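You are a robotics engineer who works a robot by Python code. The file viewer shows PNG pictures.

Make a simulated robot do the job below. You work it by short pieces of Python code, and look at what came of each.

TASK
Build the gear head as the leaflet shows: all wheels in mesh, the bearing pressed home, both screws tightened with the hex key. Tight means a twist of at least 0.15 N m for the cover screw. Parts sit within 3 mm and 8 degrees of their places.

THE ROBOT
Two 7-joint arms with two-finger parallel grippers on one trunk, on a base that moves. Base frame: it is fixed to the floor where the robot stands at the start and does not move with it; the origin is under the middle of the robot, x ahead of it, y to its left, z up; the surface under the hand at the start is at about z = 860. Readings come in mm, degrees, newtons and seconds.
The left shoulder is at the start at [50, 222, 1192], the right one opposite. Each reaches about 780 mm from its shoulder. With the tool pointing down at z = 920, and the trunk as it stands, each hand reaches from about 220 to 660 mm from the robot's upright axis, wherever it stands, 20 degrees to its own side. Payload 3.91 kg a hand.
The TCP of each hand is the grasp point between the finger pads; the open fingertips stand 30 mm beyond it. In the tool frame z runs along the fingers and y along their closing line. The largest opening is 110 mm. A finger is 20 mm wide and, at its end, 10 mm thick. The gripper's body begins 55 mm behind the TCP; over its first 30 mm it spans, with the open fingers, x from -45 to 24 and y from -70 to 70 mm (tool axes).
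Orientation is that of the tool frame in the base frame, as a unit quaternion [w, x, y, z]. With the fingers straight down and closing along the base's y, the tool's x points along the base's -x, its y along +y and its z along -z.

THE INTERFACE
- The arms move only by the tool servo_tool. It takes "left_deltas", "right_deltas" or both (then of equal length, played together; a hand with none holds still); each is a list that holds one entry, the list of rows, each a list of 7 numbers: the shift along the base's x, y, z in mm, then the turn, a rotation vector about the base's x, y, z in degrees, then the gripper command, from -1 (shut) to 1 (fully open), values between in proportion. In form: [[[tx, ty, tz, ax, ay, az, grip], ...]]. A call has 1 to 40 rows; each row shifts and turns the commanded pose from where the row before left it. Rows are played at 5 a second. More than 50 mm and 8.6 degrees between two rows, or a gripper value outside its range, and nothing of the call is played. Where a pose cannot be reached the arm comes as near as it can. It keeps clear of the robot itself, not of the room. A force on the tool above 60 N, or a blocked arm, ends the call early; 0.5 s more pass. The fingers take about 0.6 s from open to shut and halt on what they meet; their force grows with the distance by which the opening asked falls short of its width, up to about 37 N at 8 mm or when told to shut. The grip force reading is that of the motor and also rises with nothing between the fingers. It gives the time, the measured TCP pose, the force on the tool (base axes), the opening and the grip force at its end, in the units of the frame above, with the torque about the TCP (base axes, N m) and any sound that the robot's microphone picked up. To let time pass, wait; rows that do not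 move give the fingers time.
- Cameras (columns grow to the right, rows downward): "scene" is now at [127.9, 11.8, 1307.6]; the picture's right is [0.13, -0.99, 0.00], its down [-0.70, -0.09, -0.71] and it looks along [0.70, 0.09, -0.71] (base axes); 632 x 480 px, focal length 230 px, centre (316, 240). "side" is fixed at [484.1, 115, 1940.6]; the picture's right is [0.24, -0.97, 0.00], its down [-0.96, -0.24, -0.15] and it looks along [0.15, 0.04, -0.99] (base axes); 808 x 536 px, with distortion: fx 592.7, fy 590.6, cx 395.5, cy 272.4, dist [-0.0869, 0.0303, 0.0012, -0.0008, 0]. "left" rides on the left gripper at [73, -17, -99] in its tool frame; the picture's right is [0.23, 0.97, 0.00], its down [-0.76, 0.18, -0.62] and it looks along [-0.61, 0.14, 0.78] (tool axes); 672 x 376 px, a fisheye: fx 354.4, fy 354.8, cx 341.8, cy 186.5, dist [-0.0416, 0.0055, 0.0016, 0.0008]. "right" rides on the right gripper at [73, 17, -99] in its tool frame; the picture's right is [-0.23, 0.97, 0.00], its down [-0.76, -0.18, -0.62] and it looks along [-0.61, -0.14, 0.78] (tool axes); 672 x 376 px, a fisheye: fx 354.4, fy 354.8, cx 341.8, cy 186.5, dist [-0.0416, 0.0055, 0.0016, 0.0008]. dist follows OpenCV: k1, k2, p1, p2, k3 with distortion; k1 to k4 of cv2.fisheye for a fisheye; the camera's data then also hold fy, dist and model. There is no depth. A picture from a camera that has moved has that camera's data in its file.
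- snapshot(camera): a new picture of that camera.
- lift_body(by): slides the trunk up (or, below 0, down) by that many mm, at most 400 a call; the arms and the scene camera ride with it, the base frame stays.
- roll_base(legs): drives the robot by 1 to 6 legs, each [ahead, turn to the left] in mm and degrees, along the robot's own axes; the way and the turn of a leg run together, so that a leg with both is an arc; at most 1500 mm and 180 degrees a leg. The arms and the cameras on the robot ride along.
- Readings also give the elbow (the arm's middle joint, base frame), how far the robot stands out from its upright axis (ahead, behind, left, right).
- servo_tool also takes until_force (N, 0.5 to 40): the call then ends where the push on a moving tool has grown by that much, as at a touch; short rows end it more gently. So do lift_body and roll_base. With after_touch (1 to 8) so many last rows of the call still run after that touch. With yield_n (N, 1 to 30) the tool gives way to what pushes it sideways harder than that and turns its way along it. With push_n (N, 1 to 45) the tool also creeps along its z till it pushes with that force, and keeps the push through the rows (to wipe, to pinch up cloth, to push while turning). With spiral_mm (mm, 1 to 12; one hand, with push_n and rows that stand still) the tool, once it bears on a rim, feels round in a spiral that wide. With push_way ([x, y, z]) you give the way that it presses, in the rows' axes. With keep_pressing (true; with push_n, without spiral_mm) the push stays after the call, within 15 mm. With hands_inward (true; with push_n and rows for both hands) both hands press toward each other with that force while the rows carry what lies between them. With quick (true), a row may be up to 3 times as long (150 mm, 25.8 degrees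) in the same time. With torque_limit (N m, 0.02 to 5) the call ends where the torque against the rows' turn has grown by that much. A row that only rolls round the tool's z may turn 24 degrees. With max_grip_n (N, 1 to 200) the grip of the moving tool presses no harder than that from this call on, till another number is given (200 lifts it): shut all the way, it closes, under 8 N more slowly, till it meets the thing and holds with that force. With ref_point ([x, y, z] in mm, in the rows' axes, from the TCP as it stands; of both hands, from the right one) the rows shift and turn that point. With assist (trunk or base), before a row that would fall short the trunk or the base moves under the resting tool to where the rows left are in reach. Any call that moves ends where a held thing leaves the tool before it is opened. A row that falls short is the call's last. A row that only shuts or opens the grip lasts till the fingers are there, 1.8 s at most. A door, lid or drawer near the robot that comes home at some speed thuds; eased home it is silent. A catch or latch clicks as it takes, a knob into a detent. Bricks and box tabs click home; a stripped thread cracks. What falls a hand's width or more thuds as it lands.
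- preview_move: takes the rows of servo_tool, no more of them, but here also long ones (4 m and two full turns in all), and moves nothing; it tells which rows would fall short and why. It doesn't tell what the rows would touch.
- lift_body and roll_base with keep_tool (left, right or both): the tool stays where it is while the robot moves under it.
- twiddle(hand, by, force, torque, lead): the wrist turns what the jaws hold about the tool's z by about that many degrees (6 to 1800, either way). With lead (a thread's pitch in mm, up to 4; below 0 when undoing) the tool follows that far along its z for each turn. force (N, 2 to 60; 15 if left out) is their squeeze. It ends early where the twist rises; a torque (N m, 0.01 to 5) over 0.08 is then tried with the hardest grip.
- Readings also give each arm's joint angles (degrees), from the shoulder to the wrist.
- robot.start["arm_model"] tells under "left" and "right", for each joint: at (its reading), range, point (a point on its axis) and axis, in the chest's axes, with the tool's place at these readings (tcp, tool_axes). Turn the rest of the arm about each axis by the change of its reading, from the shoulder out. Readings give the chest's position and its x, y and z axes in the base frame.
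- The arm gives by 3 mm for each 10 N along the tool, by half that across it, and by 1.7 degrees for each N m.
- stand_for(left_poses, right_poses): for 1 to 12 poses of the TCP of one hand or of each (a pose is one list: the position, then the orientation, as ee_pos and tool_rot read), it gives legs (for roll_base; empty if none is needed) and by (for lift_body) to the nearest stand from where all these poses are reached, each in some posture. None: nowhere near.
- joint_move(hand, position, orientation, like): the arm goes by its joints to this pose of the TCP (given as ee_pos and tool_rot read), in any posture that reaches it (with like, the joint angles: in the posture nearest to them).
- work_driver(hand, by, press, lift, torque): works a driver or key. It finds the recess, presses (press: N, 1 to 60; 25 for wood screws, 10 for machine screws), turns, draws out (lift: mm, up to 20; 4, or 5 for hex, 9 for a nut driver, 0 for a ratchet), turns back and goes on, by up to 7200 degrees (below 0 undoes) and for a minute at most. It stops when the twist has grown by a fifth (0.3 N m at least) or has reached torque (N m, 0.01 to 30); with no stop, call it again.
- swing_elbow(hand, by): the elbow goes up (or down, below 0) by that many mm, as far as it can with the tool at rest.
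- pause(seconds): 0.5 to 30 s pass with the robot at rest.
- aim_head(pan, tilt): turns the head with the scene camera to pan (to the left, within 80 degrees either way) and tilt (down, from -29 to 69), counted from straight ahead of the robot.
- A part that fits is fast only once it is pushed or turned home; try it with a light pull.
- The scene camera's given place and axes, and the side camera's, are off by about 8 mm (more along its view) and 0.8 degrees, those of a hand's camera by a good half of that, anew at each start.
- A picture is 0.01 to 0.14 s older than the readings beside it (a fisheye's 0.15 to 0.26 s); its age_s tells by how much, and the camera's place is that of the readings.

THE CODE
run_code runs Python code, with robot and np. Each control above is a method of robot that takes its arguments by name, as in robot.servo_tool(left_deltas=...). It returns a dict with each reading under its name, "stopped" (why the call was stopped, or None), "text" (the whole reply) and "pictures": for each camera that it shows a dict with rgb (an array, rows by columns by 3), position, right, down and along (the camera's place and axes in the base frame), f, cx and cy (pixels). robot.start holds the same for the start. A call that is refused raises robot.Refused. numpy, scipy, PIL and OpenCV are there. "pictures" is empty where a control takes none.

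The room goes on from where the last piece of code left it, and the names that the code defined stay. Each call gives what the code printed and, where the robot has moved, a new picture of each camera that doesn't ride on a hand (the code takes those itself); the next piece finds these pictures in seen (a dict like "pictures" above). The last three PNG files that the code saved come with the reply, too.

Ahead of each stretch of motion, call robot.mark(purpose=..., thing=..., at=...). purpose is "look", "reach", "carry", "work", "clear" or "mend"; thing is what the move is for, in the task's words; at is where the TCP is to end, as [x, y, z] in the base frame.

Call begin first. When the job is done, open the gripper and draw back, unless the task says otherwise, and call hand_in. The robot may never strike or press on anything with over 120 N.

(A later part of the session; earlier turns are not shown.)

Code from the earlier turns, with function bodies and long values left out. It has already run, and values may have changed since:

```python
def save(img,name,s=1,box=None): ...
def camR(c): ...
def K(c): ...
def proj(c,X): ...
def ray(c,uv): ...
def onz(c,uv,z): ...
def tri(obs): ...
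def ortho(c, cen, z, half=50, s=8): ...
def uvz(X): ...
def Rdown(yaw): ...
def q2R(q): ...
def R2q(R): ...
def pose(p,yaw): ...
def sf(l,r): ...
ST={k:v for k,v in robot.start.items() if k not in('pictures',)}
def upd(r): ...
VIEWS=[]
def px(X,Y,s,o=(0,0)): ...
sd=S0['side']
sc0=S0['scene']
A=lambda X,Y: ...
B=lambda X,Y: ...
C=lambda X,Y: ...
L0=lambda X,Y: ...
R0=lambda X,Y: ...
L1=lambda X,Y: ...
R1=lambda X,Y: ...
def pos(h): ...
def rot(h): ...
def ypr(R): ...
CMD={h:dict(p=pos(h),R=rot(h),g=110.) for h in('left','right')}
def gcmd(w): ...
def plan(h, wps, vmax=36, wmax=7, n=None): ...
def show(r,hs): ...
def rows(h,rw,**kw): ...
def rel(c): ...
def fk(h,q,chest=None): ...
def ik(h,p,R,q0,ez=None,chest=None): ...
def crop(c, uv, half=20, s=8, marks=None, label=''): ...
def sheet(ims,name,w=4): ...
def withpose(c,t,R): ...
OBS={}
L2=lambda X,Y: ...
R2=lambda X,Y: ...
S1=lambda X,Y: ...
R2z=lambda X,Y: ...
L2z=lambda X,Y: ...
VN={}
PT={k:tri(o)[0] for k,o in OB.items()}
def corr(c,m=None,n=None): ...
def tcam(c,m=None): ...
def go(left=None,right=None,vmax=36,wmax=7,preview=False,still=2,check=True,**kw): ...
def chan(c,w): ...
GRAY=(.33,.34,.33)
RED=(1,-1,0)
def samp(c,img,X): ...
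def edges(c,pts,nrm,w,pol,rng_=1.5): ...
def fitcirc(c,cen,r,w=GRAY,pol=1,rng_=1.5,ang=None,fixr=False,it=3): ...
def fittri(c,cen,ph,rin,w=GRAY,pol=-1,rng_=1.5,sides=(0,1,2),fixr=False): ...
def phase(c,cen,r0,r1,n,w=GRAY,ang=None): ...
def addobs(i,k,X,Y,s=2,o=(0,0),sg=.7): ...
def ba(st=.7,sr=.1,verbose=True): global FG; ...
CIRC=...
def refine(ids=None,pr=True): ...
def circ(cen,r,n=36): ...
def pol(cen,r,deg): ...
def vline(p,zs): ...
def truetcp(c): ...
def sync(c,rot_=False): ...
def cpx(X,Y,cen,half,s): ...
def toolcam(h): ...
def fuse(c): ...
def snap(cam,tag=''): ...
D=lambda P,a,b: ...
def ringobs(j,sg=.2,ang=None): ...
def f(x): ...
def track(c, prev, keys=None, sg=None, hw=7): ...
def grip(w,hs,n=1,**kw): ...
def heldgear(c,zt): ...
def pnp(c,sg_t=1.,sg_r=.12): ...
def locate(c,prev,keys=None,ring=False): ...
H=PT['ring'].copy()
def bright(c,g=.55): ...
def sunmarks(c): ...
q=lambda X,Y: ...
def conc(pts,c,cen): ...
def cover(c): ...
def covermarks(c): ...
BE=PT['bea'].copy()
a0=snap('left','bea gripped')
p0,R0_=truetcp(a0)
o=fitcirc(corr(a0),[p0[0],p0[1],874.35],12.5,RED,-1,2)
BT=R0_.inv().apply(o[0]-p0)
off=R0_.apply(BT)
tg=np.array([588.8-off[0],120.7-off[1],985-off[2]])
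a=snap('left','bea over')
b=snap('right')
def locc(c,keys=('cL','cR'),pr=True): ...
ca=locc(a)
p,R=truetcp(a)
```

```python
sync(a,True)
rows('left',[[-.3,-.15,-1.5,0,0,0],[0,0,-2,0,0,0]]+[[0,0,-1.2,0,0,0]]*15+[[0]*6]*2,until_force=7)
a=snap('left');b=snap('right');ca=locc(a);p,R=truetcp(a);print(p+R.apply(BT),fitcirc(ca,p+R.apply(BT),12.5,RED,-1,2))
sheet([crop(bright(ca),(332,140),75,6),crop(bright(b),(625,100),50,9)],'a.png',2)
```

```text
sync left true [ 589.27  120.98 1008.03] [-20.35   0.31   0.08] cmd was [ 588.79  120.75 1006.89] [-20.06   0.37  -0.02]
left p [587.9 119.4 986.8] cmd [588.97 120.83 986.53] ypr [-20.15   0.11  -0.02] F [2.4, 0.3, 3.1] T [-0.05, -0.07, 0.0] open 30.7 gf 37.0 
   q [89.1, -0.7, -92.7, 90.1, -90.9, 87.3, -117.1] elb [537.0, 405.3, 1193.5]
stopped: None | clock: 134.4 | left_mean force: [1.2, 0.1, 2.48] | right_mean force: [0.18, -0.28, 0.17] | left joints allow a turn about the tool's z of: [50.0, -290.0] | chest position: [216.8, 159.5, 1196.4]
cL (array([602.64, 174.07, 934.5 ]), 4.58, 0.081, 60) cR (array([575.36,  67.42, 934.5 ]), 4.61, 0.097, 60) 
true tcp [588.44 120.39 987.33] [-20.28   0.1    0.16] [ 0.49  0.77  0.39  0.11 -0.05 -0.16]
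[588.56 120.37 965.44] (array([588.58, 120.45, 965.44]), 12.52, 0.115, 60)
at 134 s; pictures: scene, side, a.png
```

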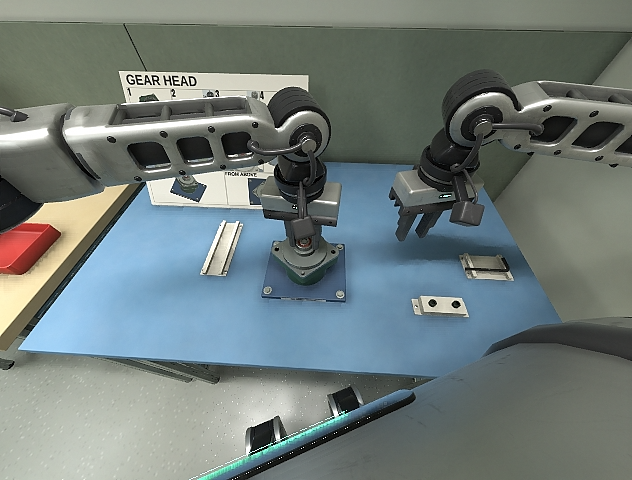

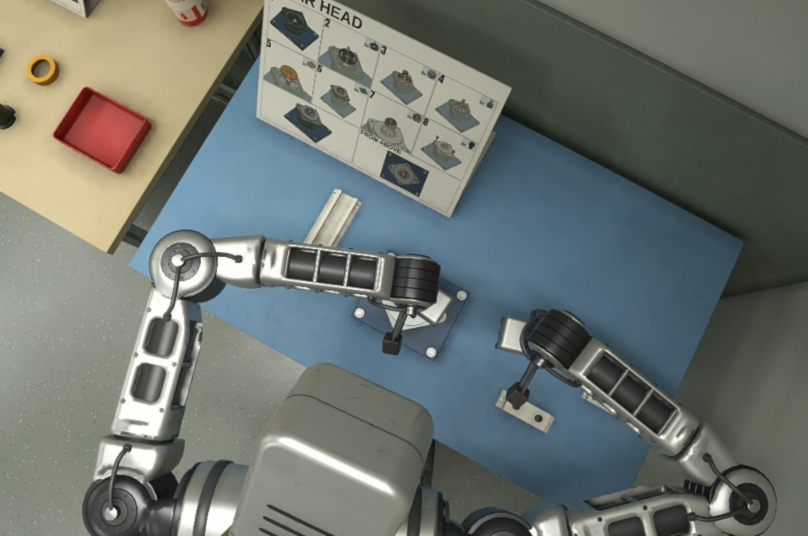

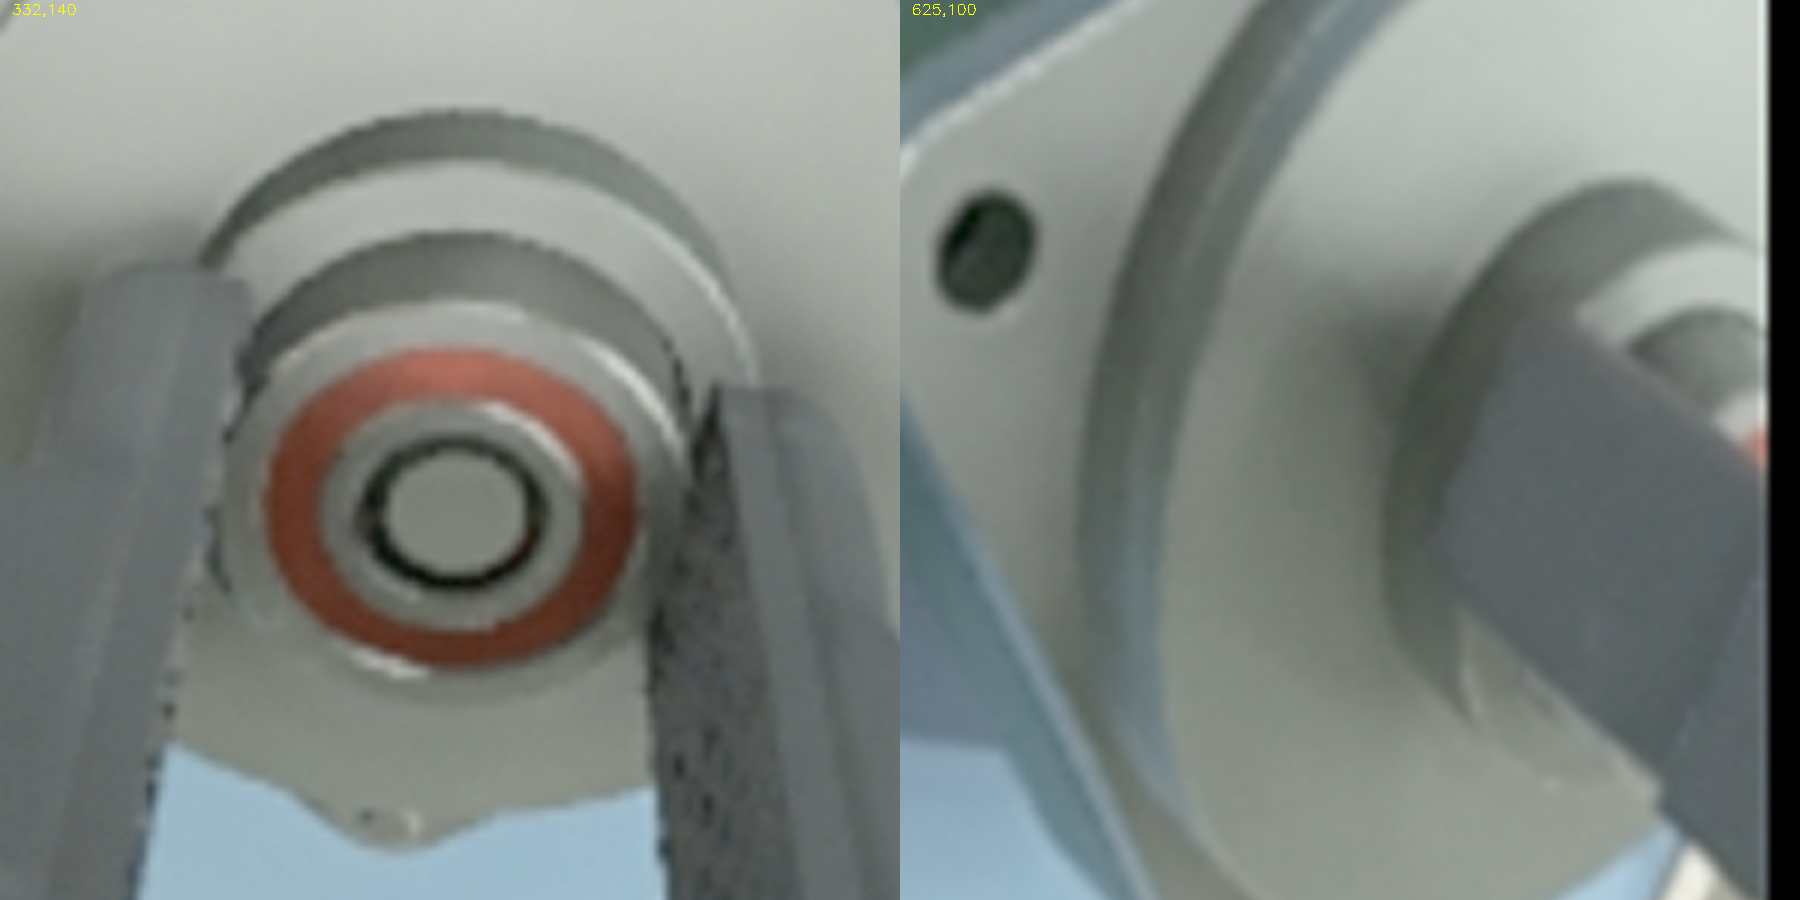

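```python
sync(a,True)
robot.mark(purpose='work',thing='bearing',at=[588.9,120.7,992])
rows('left',[[.3,.1,.5,0,0,0,38],[0,0,3,0,0,0,38],[0,0,6,0,0,0,38],[0,0,3.5,0,0,0,36],[0,0,0,0,0,0,17],[0]*6+[17],[0]*6+[17]])
a=snap('left');b=snap('right');ca=locc(a)
def beaz(ca,ang):
    out=[]
    for z in (961,963,965):
        o=fitcirc(ca,[588.8,120.7,z],12.5,RED,-1,2,ang=ang,fixr=True);out.append(o[0][:2]-[588.8,120.7]);print(z,o)
beaz(ca,np.arange(125,215,3))
sheet([crop(bright(ca),(332,140),75,6),crop(bright(b),(625,100),50,9)],'a.png',2)
```

```text
sync left true [588.44 120.39 987.33] [-20.28   0.1    0.16] cmd was [588.97 120.83 986.53] [-20.35   0.31   0.08]
left p [ 590.1  119.5 1000.3] cmd [ 588.74  120.49 1000.33] ypr [-20.15   0.45  -0.08] F [0.3, -0.6, -0.1] T [-0.01, 0.01, -0.03] open 16.6 gf 0.0 
   q [90.1, -0.8, -91.6, 89.5, -89.4, 88.5, -117.6] elb [532.4, 404.0, 1198.1]
stopped: None | clock: 136.7 | left_mean force: [0.11, -0.04, 0.35] | right_mean force: [0.3, -0.31, -0.26] | left joints allow a turn about the tool's z of: [50.0, -290.0] | chest position: [216.7, 159.5, 1196.4]
cL (array([602.8, 174.1, 934.5]), 4.6, 0.08, 60) cR (array([575.24,  67.43, 934.5 ]), 4.63, 0.083, 60) 
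true tcp [589.58 120.72 998.54] [-20.13   0.52  -0.05] [ 0.13  0.3  -1.07  0.    0.02  0.03]
961 (array([589.71, 120.96, 961.  ]), 12.5, 0.061, 30)
963 (array([588.82, 121.08, 963.  ]), 12.5, 0.068, 30)
965 (array([587.92, 121.21, 965.  ]), 12.5, 0.062, 30)
at 137 s; pictures: scene, side, a.png
```

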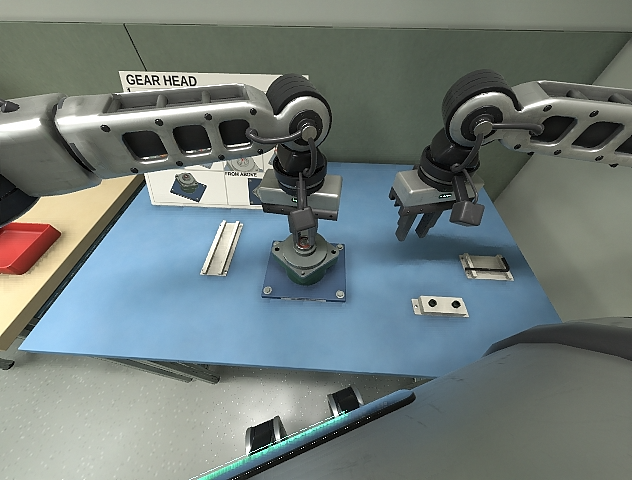

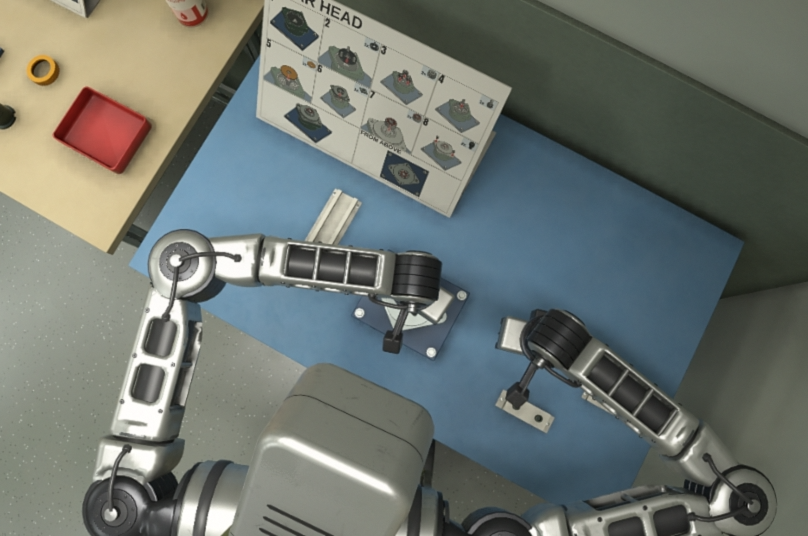

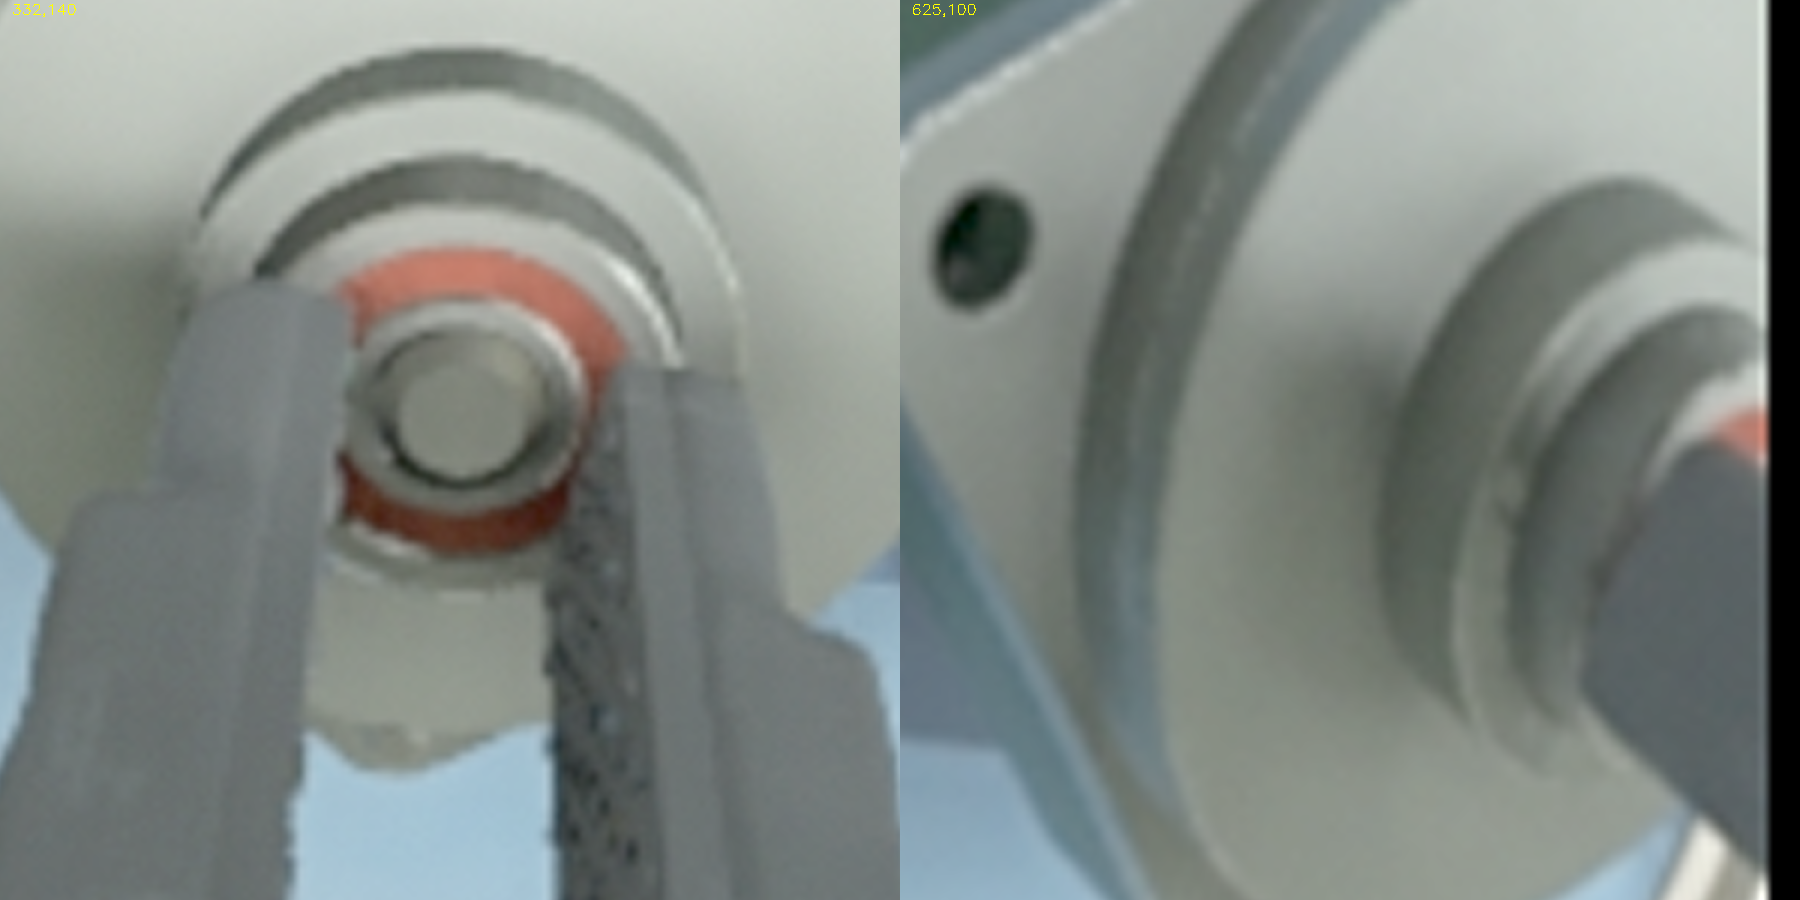

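```python
sync(a,True);aPre=a;bPre=b
rows('left',[[-.3,0,-2,0,0,0],[-.2,0,-2,0,0,0],[0,0,-1,0,0,0]],until_force=6)
r=rows('left',[[0]*6]*12,push_n=42)
a=snap('left');b=snap('right');ca=locc(a);beaz(ca,np.arange(140,200,2))
sheet([crop(bright(ca),(332,140),75,6),crop(bright(b),(625,100),50,9)],'a.png',2)
```

```text
sync left true [589.58 120.72 998.54] [-20.13   0.52  -0.05] cmd was [ 588.74  120.49 1000.33] [-20.28   0.1    0.16]
left p [589.  121.3 995. ] cmd [589.08 120.72 993.54] ypr [-20.04   0.56  -0.1 ] F [0.2, 1.0, 2.7] T [0.05, 0.0, 0.0] open 16.7 gf 0.5 
   q [89.7, -0.6, -92.0, 89.9, -89.8, 88.2, -117.4] elb [536.9, 405.8, 1197.2]
stopped: None | clock: 137.5 | left joints allow a turn about the tool's z of: [50.0, -290.0] | chest position: [216.5, 159.6, 1196.4]
left p [588.1 121.  994.1] cmd [588.1 121.  994.1] ypr [-20.04  -0.11   0.02] F [-1.6, 5.4, 43.1] T [0.19, 0.06, -0.02] open 16.7 gf 0.3 
   q [89.5, -0.8, -92.2, 89.7, -90.4, 87.8, -117.4] elb [533.4, 403.1, 1196.8]
stopped: None | clock: 140.1 | left_mean force: [-1.78, 4.73, 35.99] | right_mean force: [-0.01, 0.09, -0.05] | left joints allow a turn about the tool's z of: [50.0, -290.0] | chest position: [214.2, 160.5, 1197.9] | heard: snap
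cL (array([602.75, 174.11, 934.5 ]), 4.58, 0.085, 60) cR (array([575.29,  67.42, 934.5 ]), 4.62, 0.095, 60) 
true tcp [588.05 121.33 993.38] [-20.07  -0.07   0.01] [-0.07  0.03 -1.24  0.02  0.02 -0.04]
961 (array([589.09, 120.88, 961.  ]), 12.5, 0.06, 30)
963 (array([588.12, 121.04, 963.  ]), 12.5, 0.058, 30)
965 (array([587.15, 121.19, 965.  ]), 12.5, 0.06, 30)
at 140 s; pictures: scene, side, a.png
```

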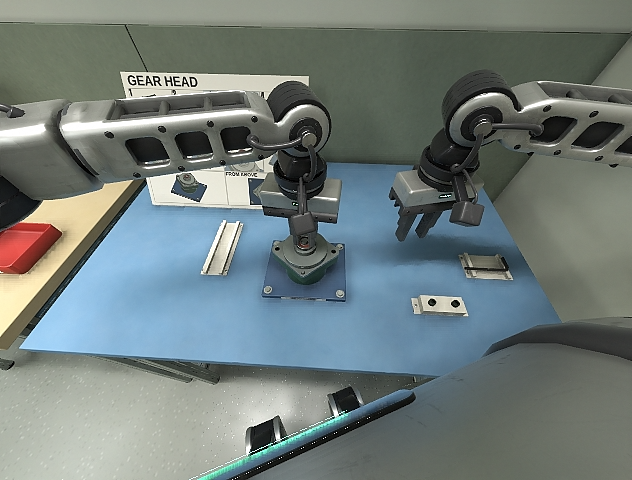

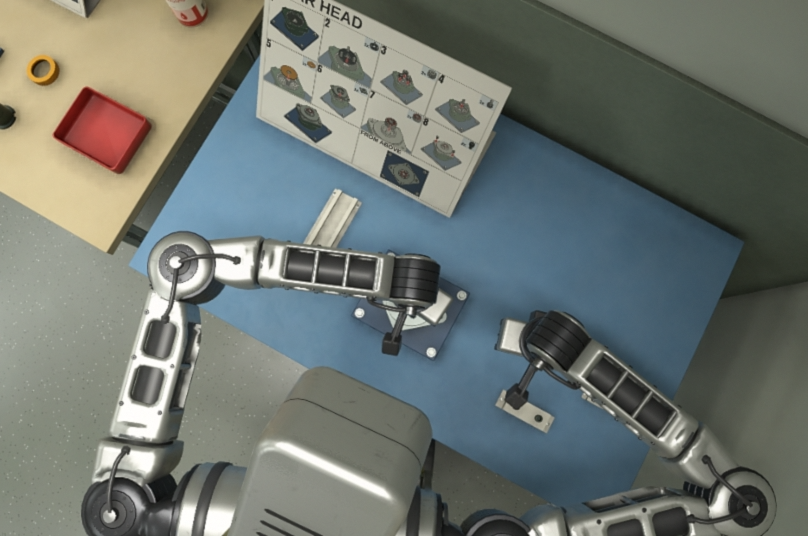

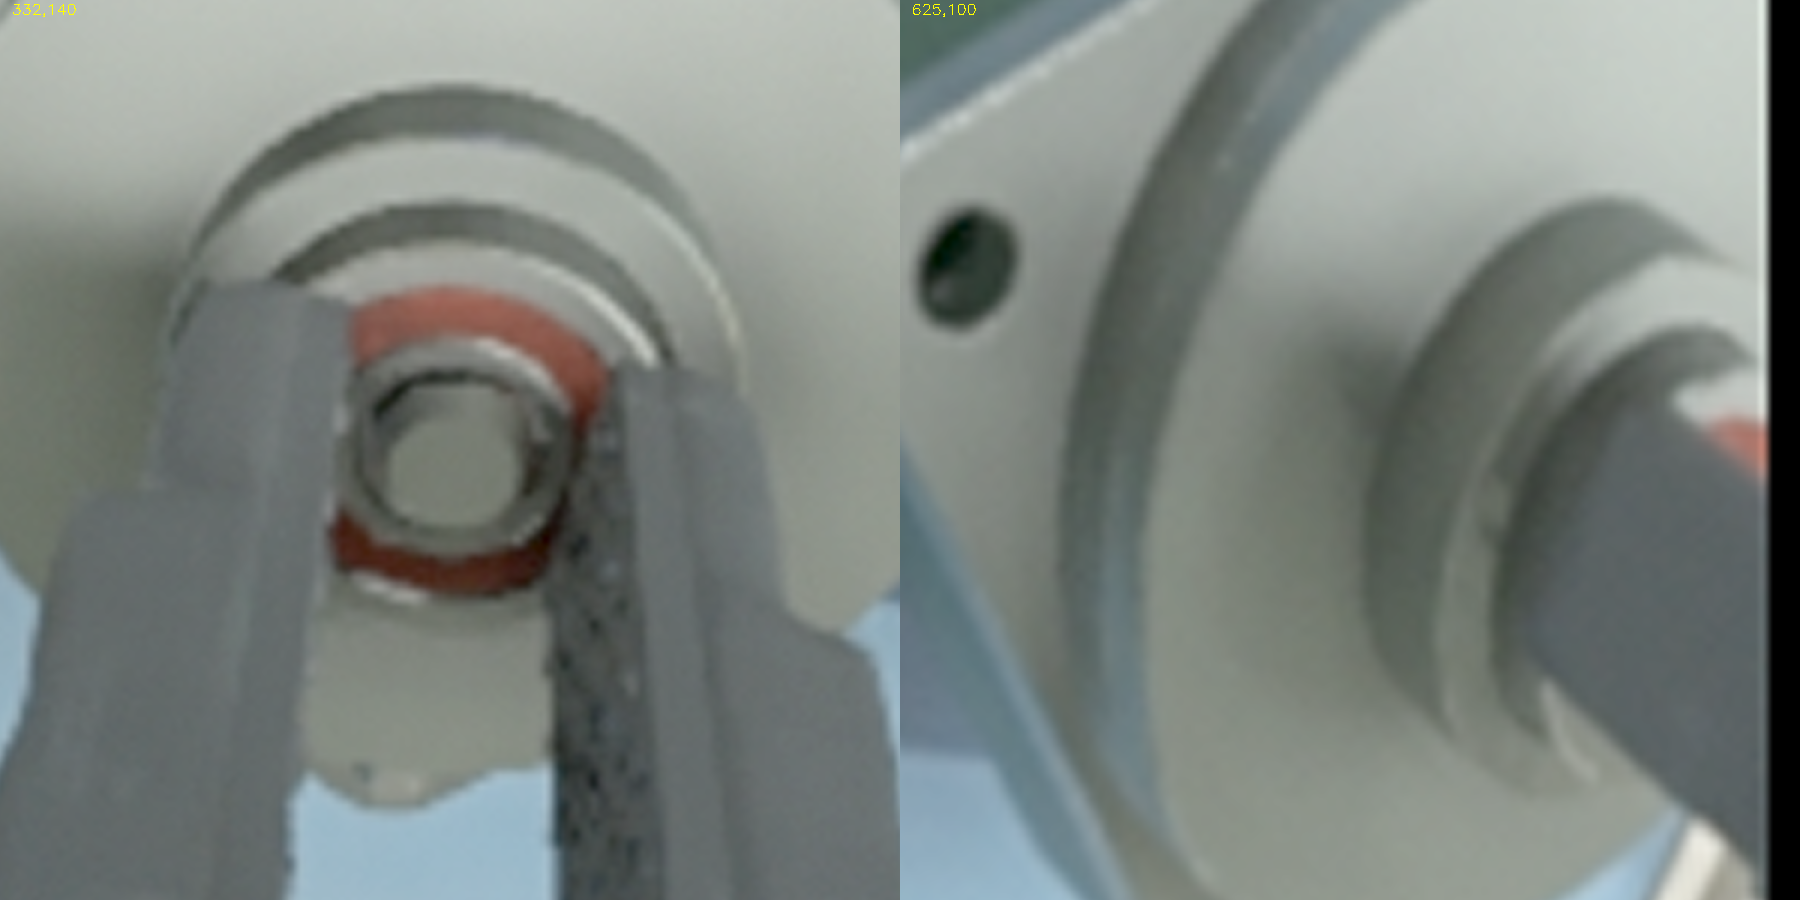

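```python
robot.mark(purpose='clear',thing='bearing',at=[580,340,1020])
p=CMD['left']['p']
go([(p+[0,0,22],None,None),((585,220,1025),None,24),((580,340,1020),-20,28)],vmax=32)
a=snap('left','bea home');b=snap('right','bea home');print(a['id'])
ca=locc(a,('cL',));cb=locc(b,('cR',));print([fitcirc(ca,[588.8,120.7,z],12.5,RED,-1,2) for z in(961,963)])
sheet([crop(bright(ca),proj(ca,[589,120,950])[0],50,9),crop(bright(cb),(100,75),50,9)],'a.png',2)
for nm,p in(('s1',(460,-102,907)),('s1up',(460,-102,960)),('s1up2',(480,-60,1000)),('s2',(449,-145,907)),('s2up',(449,-145,960)),('key',(512,-245,905))):
    for y in(-15,-104.5):
        q,e,el=ik('right',p,y,ST['right_joint angles'],1170);print(nm,y,q.round(0),round(e,1),el,uvz(el))
```

```text
left p [ 578.3  336.9 1001.7] cmd [ 580.  340. 1020.] ypr [-20.04   0.11  -0.02] F [0.2, -0.4, 0.1] T [0.0, 0.01, 0.0] open 27.3 gf 0.0 
   q [90.1, 40.4, -91.3, 115.4, -90.3, 89.0, -132.9] elb [448.4, 595.1, 1199.6]
stopped: None | clock: 142.6 | left_mean force: [-0.01, 0.28, -0.27] | right_mean force: [0.09, 0.22, -0.33] | left joints allow a turn about the tool's z of: [30.0, -300.0] | chest position: [216.7, 159.2, 1197.0]
86
cL (array([602.75, 174.08, 934.5 ]), 4.49, 0.101, 60) 
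true tcp [ 579.57  337.69 1001.48] [-20.01   0.16   0.03] [ 0.66  0.11  0.25 -0.01 -0.03  0.03]
cR (array([575.26,  67.45, 934.5 ]), 4.48, 0.071, 60) 
true tcp [ 560.39  -71.49 1001.29] [-0.09  0.03 -0.02] [ 0.08  0.19  0.18  0.01 -0.01  0.  ]
[(array([589.4 , 120.19, 961.  ]), 12.63, 0.153, 60), (array([588.18, 123.52, 963.  ]), 12.45, 0.15, 60)]
s1 -15 [   8.   91.  -39.  144. -112.   72. -100.] 15.4 [ 353.45 -346.91 1191.05] [ 429.91 -245.86 1191.05]
s1 -104.5 [   8.   91.  -39.  144. -112.   72.  -11.] 15.4 [ 353.46 -346.9  1191.02] [ 429.92 -245.86 1191.02]
s1up -15 [ 134.   96. -147.  144.  -96.   87. -107.] 28.8 [ 335.25 -348.88 1172.06] [ 412.81 -252.38 1172.06]
s1up -104.5 [ 134.   96. -147.  144.  -96.   87.  -17.] 28.8 [ 335.28 -348.88 1172.09] [ 412.84 -252.38 1172.09]
s1up2 -15 [ 60.  78. -61. 144. -88.  96. -92.] 23.8 [ 409.12 -328.58 1165.48] [ 479.11 -214.01 1165.48]
s1up2 -104.5 [ 60.  78. -61. 144. -88.  96.  -3.] 23.8 [ 409.14 -328.58 1165.48] [ 479.12 -214.   1165.48]
s2 -15 [ 101.  107. -129.  144. -113.   77. -117.] 11.0 [ 265.82 -349.7  1170.68] [ 345.86 -270.8  1170.68]
s2 -104.5 [ 101.  107. -129.  144. -113.   77.  -27.] 11.0 [ 265.83 -349.7  1170.64] [ 345.87 -270.8  1170.64]
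s2up -15 [ 103.  109. -115.  144.  -97.   87. -121.] 24.1 [ 260.21 -349.13 1171.39] [ 340.29 -271.67 1171.39]
s2up -104.5 [ 103.  109. -115.  144.  -97.   87.  -32.] 24.1 [ 260.24 -349.13 1171.38] [ 340.31 -271.66 1171.38]
key -15 [ 101.  110. -121.  125. -105.   76. -139.] 0.0 [ 252.99 -348.03 1170.1 ] [ 333.03 -272.44 1170.1 ]
key -104.5 [ 101.  110. -121.  125. -105.   76.  -50.] 0.0 [ 253.01 -348.03 1170.08] [ 333.04 -272.44 1170.08]
at 143 s; pictures: scene, side, a.png
```

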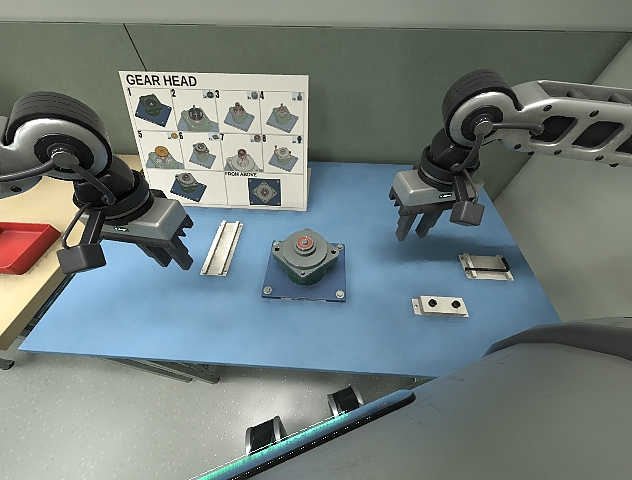

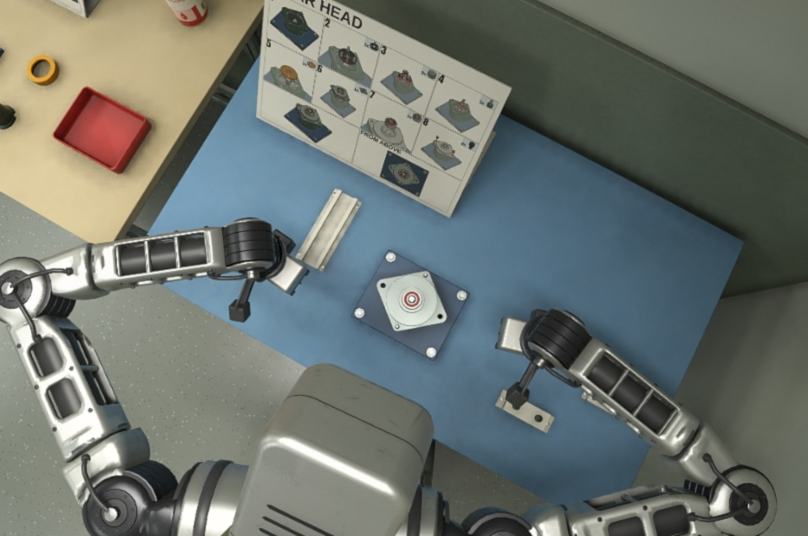

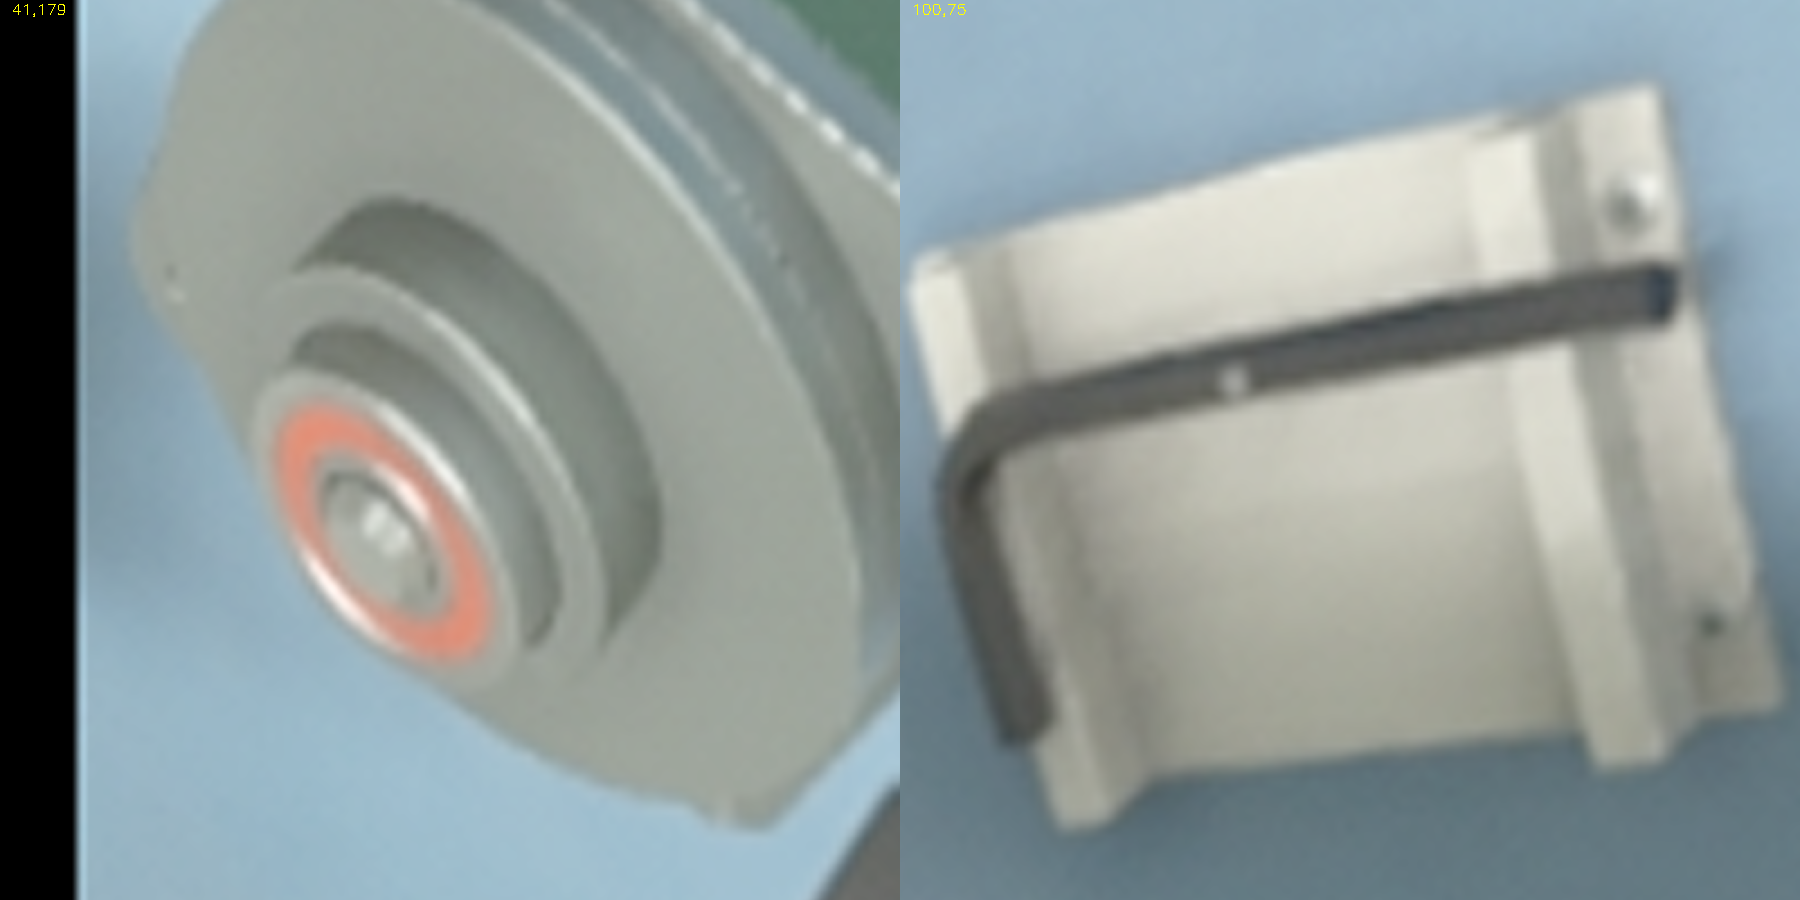

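```python
c=corr(sc0)
for uv in [px(843,520,3,(150,230)),px(841,715,3,(150,230)),px(840,745,3,(150,230))]: print('skirting',uvz(onz(c,uv,0)))
# wall corner (vertical line) from two cameras
def vl(c,uvs): 
    d=ray(c,uvs)[:,:2];d/=np.linalg.norm(d,axis=1)[:,None];return c['position'][:2],d.mean(0)
Ls=[vl(corr(sd),[(730,297),(800,284)]),vl(corr(sc0),[(500,238),(620,92)]),vl(corr(VIEWS[4]),[(500,196),(545,142)]),vl(corr(VIEWS[10]),[px(180,1255-752,2),px(50,1450-752,2)])]
A_=sum(np.eye(2)-np.outer(d,d) for p,d in Ls);b_=sum((np.eye(2)-np.outer(d,d))@p for p,d in Ls);X=np.linalg.solve(A_,b_);print('corner',uvz([*X,0]))
for k in('s1','s2'): print(k,PT[k],uvz(PT[k]))
c87=corr(VIEWS[87]);c66=corr(VIEWS[66]);c10=corr(VIEWS[10]);cs=corr(sd);r0c=corr(VIEWS[1])
q87=lambda X,Y:(c87,cpx(X-900,Y,(100,75),50,9))
for nm,o in dict(tip=[q87(1660,292),(c66,px(123,789-752,2)),(cs,px(626,1224,6,(480,185))),(r0c,px(566,1016-752,2))],
  end=[q87(1027,728),(c66,px(177,1065-752,2)),(cs,px(950,1272,6,(480,185)))],
  dot=[q87(1235,382),(c66,px(104,931-752,2)),(cs,px(773,1299,6,(480,185)))]).items():
    X,res=tri(o);PT['key'+nm]=X;print(nm,X,uvz(X),np.round(res,1).tolist())
for z in(874,877):
    print(z,[uvz(onz(*q87(X,Y),z)).round(1).tolist() for X,Y in[(1470,138),(1532,123),(1597,772),(1667,765),(910,285),(955,268),(1062,832),(1112,828)]])
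sheet([crop(bright(c66),(80,90),80,6),ortho(bright(cs),[520,-262],877,80,6)],'a.png',2)
```

```text
skirting [ 508.42 -387.08    0.  ]
skirting [ 277.74 -392.41    0.  ]
skirting [ 247.54 -392.25    0.  ]
corner [ 938.54 -383.38    0.  ]
s1 [ 459.93 -102.17  883.66] [470.8   17.89 883.66]
s2 [ 448.99 -144.84  883.42] [471.05 -26.17 883.42]
tip [ 517.98 -214.7   874.14] [555.5  -76.23 874.14] [[0.3, -0.3], [-0.6, 1.7], [-0.1, -0.3], [0.4, -0.3]]
end [ 526.51 -312.62  871.86] [ 588.61 -168.78  871.86] [[0.6, -0.2], [0.1, 2.2], [-0.6, 0.2]]
dot [ 506.54 -260.44  876.84] [ 556.05 -123.37  876.84] [[0.1, -0.3], [-0.0, 1.7], [-0.5, -0.1]]
874 [[539.5, -93.3, 874.0], [539.3, -86.5, 874.0], [599.1, -94.9, 874.0], [599.0, -86.9, 874.0], [540.6, -166.5, 874.0], [540.1, -159.5, 874.0], [599.6, -167.1, 874.0], [599.8, -159.5, 874.0]]
877 [[538.9, -91.1, 877.0], [538.6, -84.4, 877.0], [597.7, -92.7, 877.0], [597.6, -84.8, 877.0], [539.9, -163.3, 877.0], [539.5, -156.4, 877.0], [598.1, -163.9, 877.0], [598.3, -156.4, 877.0]]
at 143 s; pictures: a.png
```

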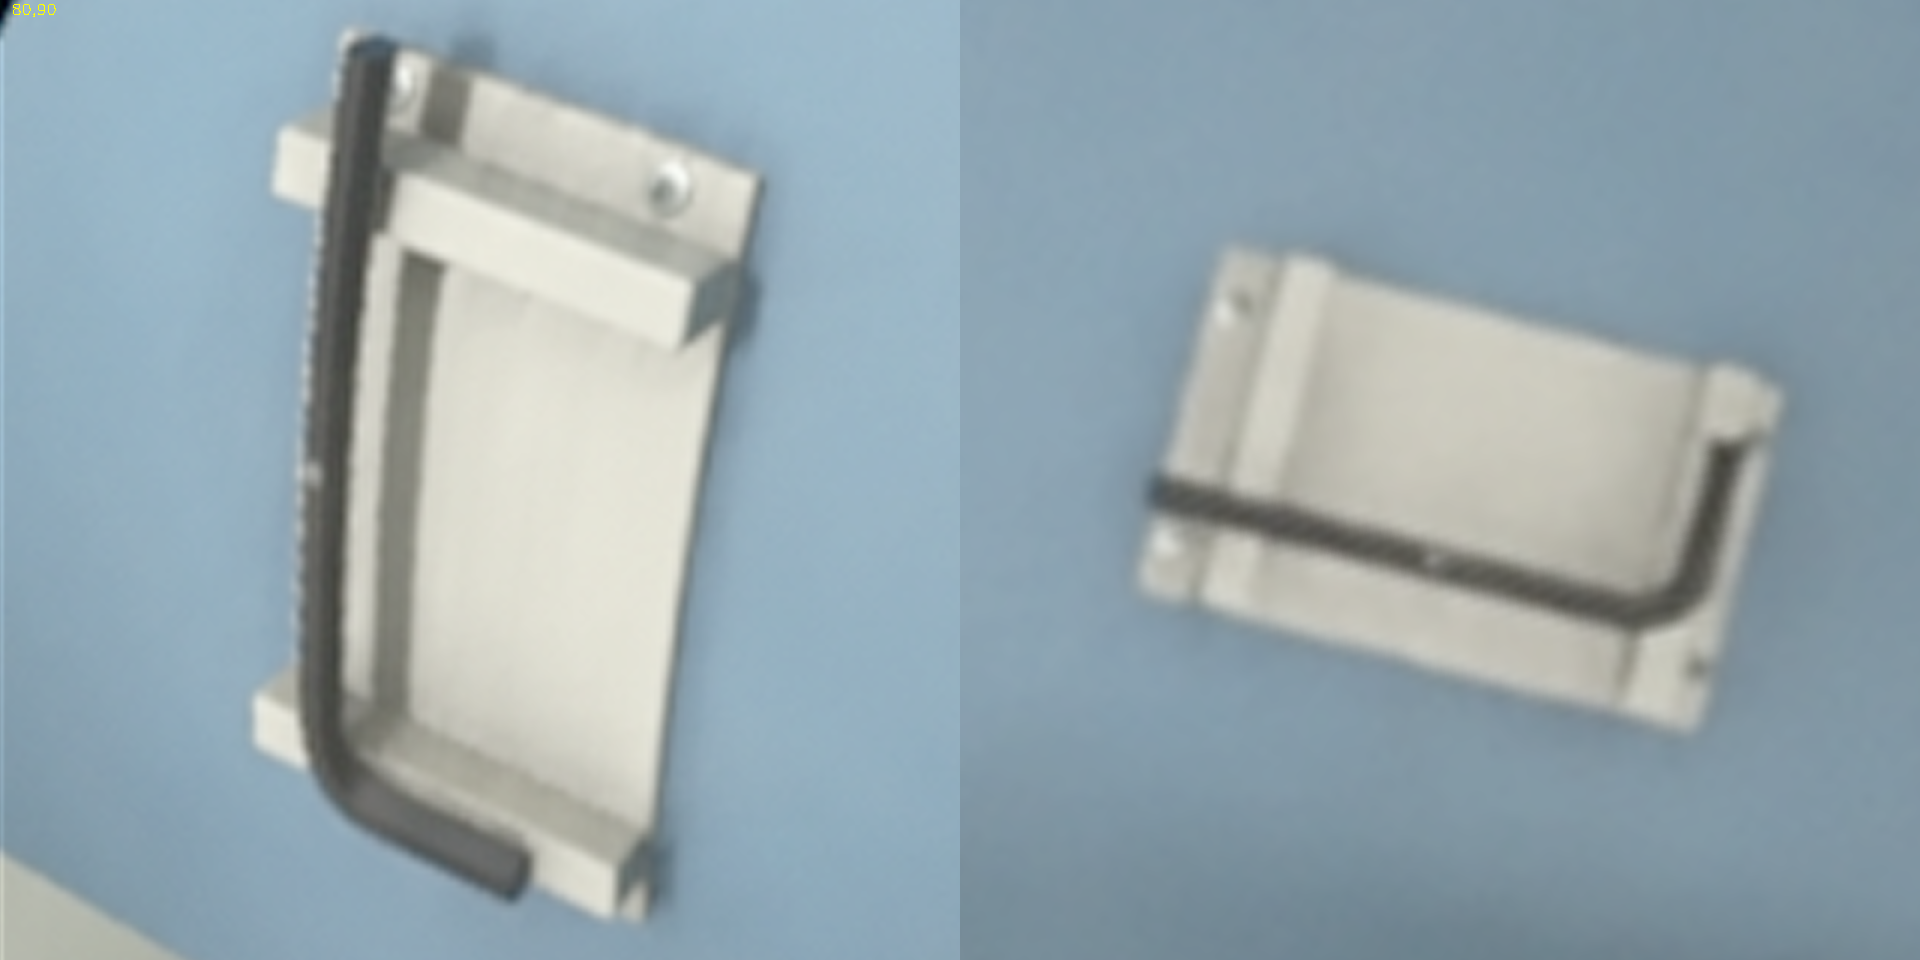

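```python
sync(VIEWS[86],True);sync(VIEWS[87],True)
robot.mark(purpose='reach',thing='cover screw',at=[460,-102,907])
r=upd(robot.roll_base(legs=[[0,-18]],keep_tool='both'));show(r,['left','right']);print(ST['robot x, y, heading'],ST['stands out'],uvz(ST['right_elbow']))
a=snap('left','turned');b=snap('right','turned');print(a['id']);ca=locc(a,('cL',));cb=locc(b,('cR',))
sync(a,True);sync(b,True)
for nm,p in(('s1',(460,-102,907)),('s1up',(460,-102,960)),('s1up2',(490,-50,1000)),('s2',(449,-145,907)),('key',(512,-245,905)),('cL',(603,174,980)),('cR',(575,67,980))):
    for y in(-104.5,):
        q,e,el=ik('right',p,y,ST['right_joint angles'],1170);print(nm,y,q.round(0),round(e,1),el,uvz(el))
```

```text
sync left true [ 579.57  337.69 1001.48] [-20.01   0.16   0.03] cmd was [ 580.  340. 1020.] [-20.   0.   0.]
sync right true [ 560.39  -71.49 1001.29] [-0.09  0.03 -0.02] cmd was [ 560.  -72. 1000.] [0. 0. 0.]
left p [ 579.3  338.6 1000.4] cmd [ 579.57  337.69 1001.48] ypr [-20.15   0.27   0.19] F [0.2, 0.5, 0.1] T [-0.04, 0.01, -0.02] open 27.3 gf 0.0 
   q [89.1, 67.2, -90.3, 131.4, -90.9, 89.7, -125.8] elb [484.0, 608.5, 1193.9]
right p [ 560.4  -71.1 1001.2] cmd [ 560.39  -71.49 1001.29] ypr [-0.11 -0.   -0.11] F [-0.1, -0.1, -0.2] T [0.0, 0.01, 0.01] open 28.9 gf 0.1 
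   q [81.8, 47.8, -81.7, 118.4, -93.8, 94.5, -120.0] elb [397.7, -309.2, 1170.1]
stopped: None | clock: 146.1 | chest position: [216.7, 159.2, 1197.0]
[218.3, 156.7, -10.2] [427.0, 293.0, 548.0, 492.0] [ 463.14 -198.16 1170.1 ]
88
cL (array([602.77, 174.06, 934.5 ]), 4.44, 0.134, 60) 
true tcp [ 579.58  338.72 1001.27] [-20.09   0.3    0.19] [ 0.19  0.24 -0.14  0.02 -0.    0.01]
cR (array([575.26,  67.45, 934.5 ]), 4.45, 0.055, 60) 
true tcp [ 560.44  -70.7  1001.19] [-0.11 -0.01 -0.04] [-0.02  0.18  0.13  0.01 -0.    0.  ]
sync left true [ 579.58  338.72 1001.27] [-20.09   0.3    0.19] cmd was [ 579.57  337.69 1001.48] [-20.01   0.16   0.03]
sync right true [ 560.44  -70.7  1001.19] [-0.11 -0.01 -0.04] cmd was [ 560.39  -71.49 1001.29] [-0.09  0.03 -0.02]
s1 -104.5 [  82.   63. -106.  136. -110.   77.  -10.] 0.0 [ 327.53 -347.87 1169.92] [ 405.09 -253.37 1169.92]
s1up -104.5 [  79.   66.  -90.  140. -101.   87.  -12.] 0.0 [ 316.44 -351.62 1169.97] [ 395.31 -259.81 1169.97]
s1up2 -104.5 [ 82.  51. -83. 134. -93.  94.  -3.] 0.0 [ 386.73 -318.8  1169.99] [ 454.97 -210.23 1169.99]
s2 -104.5 [  76.   74. -101.  136. -110.   77.  -21.] 0.0 [ 272.97 -361.83 1169.92] [ 355.85 -280.72 1169.92]
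key -104.5 [  72.   77.  -90.  114. -101.   76.  -46.] 0.0 [ 259.74 -363.6  1169.98] [ 343.51 -285.79 1169.98]
cL -104.5 [ 85.   0. -89.  88. -95.  90.   2.] 0.0 [ 522.03 -103.06 1169.98] [ 531.1    32.78 1169.98]
cR -104.5 [ 84.  22. -89. 109. -95.  90.   1.] 0.0 [ 488.91 -208.52 1169.98] [ 525.82  -77.63 1169.98]
at 146 s; pictures: scene, side
```

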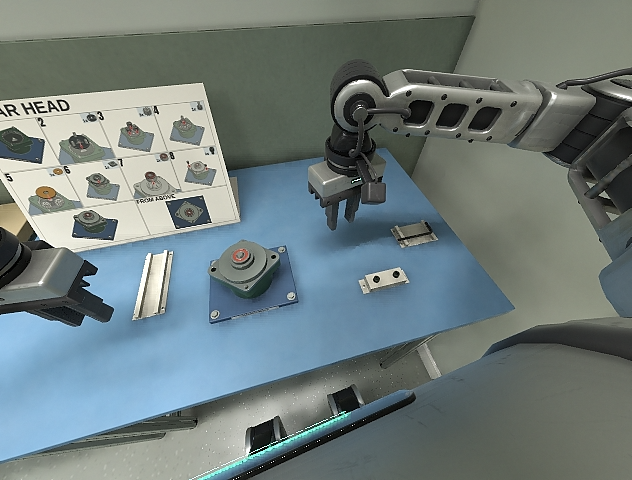

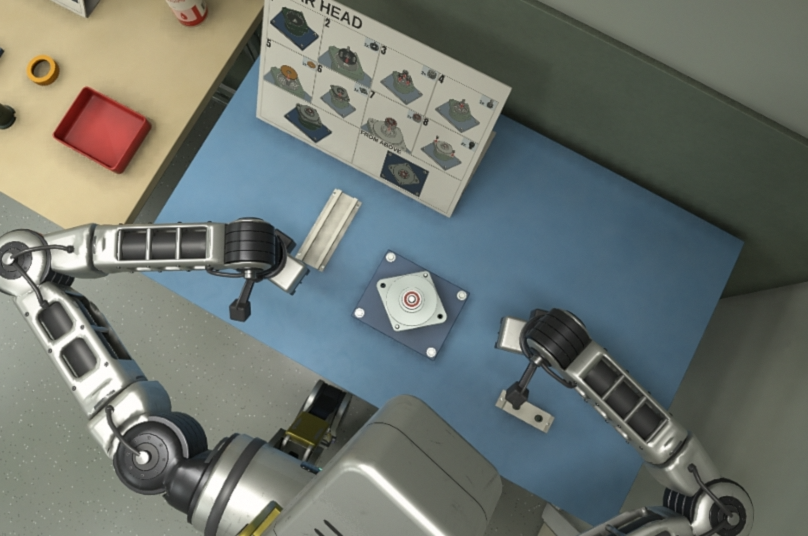

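```python
S1=PT['s1'].copy()
go(None,[((485,-92,975),-85,26),(S1+[0,0,50],-104.5,26)],vmax=30,wmax=8)
b=snap('right','s1 pre');print(b['id']);cb=corr(b)
save(b['rgb'],'c.png',2)
sheet([crop(bright(cb),proj(cb,S1)[0]+[0,25],75,8,proj(cb,np.vstack([circ(PT['s1'],6.5),circ(PT['s2'],6.5)])))],'a.png',1)
```

```text
right p [ 458.4 -101.4  935.4] cmd [ 459.93 -102.17  933.66] ypr [-104.38   -0.07    0.09] F [-0.3, -1.1, 0.4] T [-0.01, -0.01, -0.01] open 26.2 gf 0.0 
   q [68.4, 65.0, -84.9, 138.4, -107.1, 87.3, -12.3] elb [311.4, -347.8, 1143.9]
stopped: None | clock: 149.8 | left_mean force: [-0.29, 0.21, -0.25] | right_mean force: [-0.41, -0.31, 0.34] | right joints allow a turn about the tool's z of: [190.0, -160.0] | chest position: [215.7, 159.9, 1196.4]
90
at 150 s; pictures: scene, side, c.png, a.png
```

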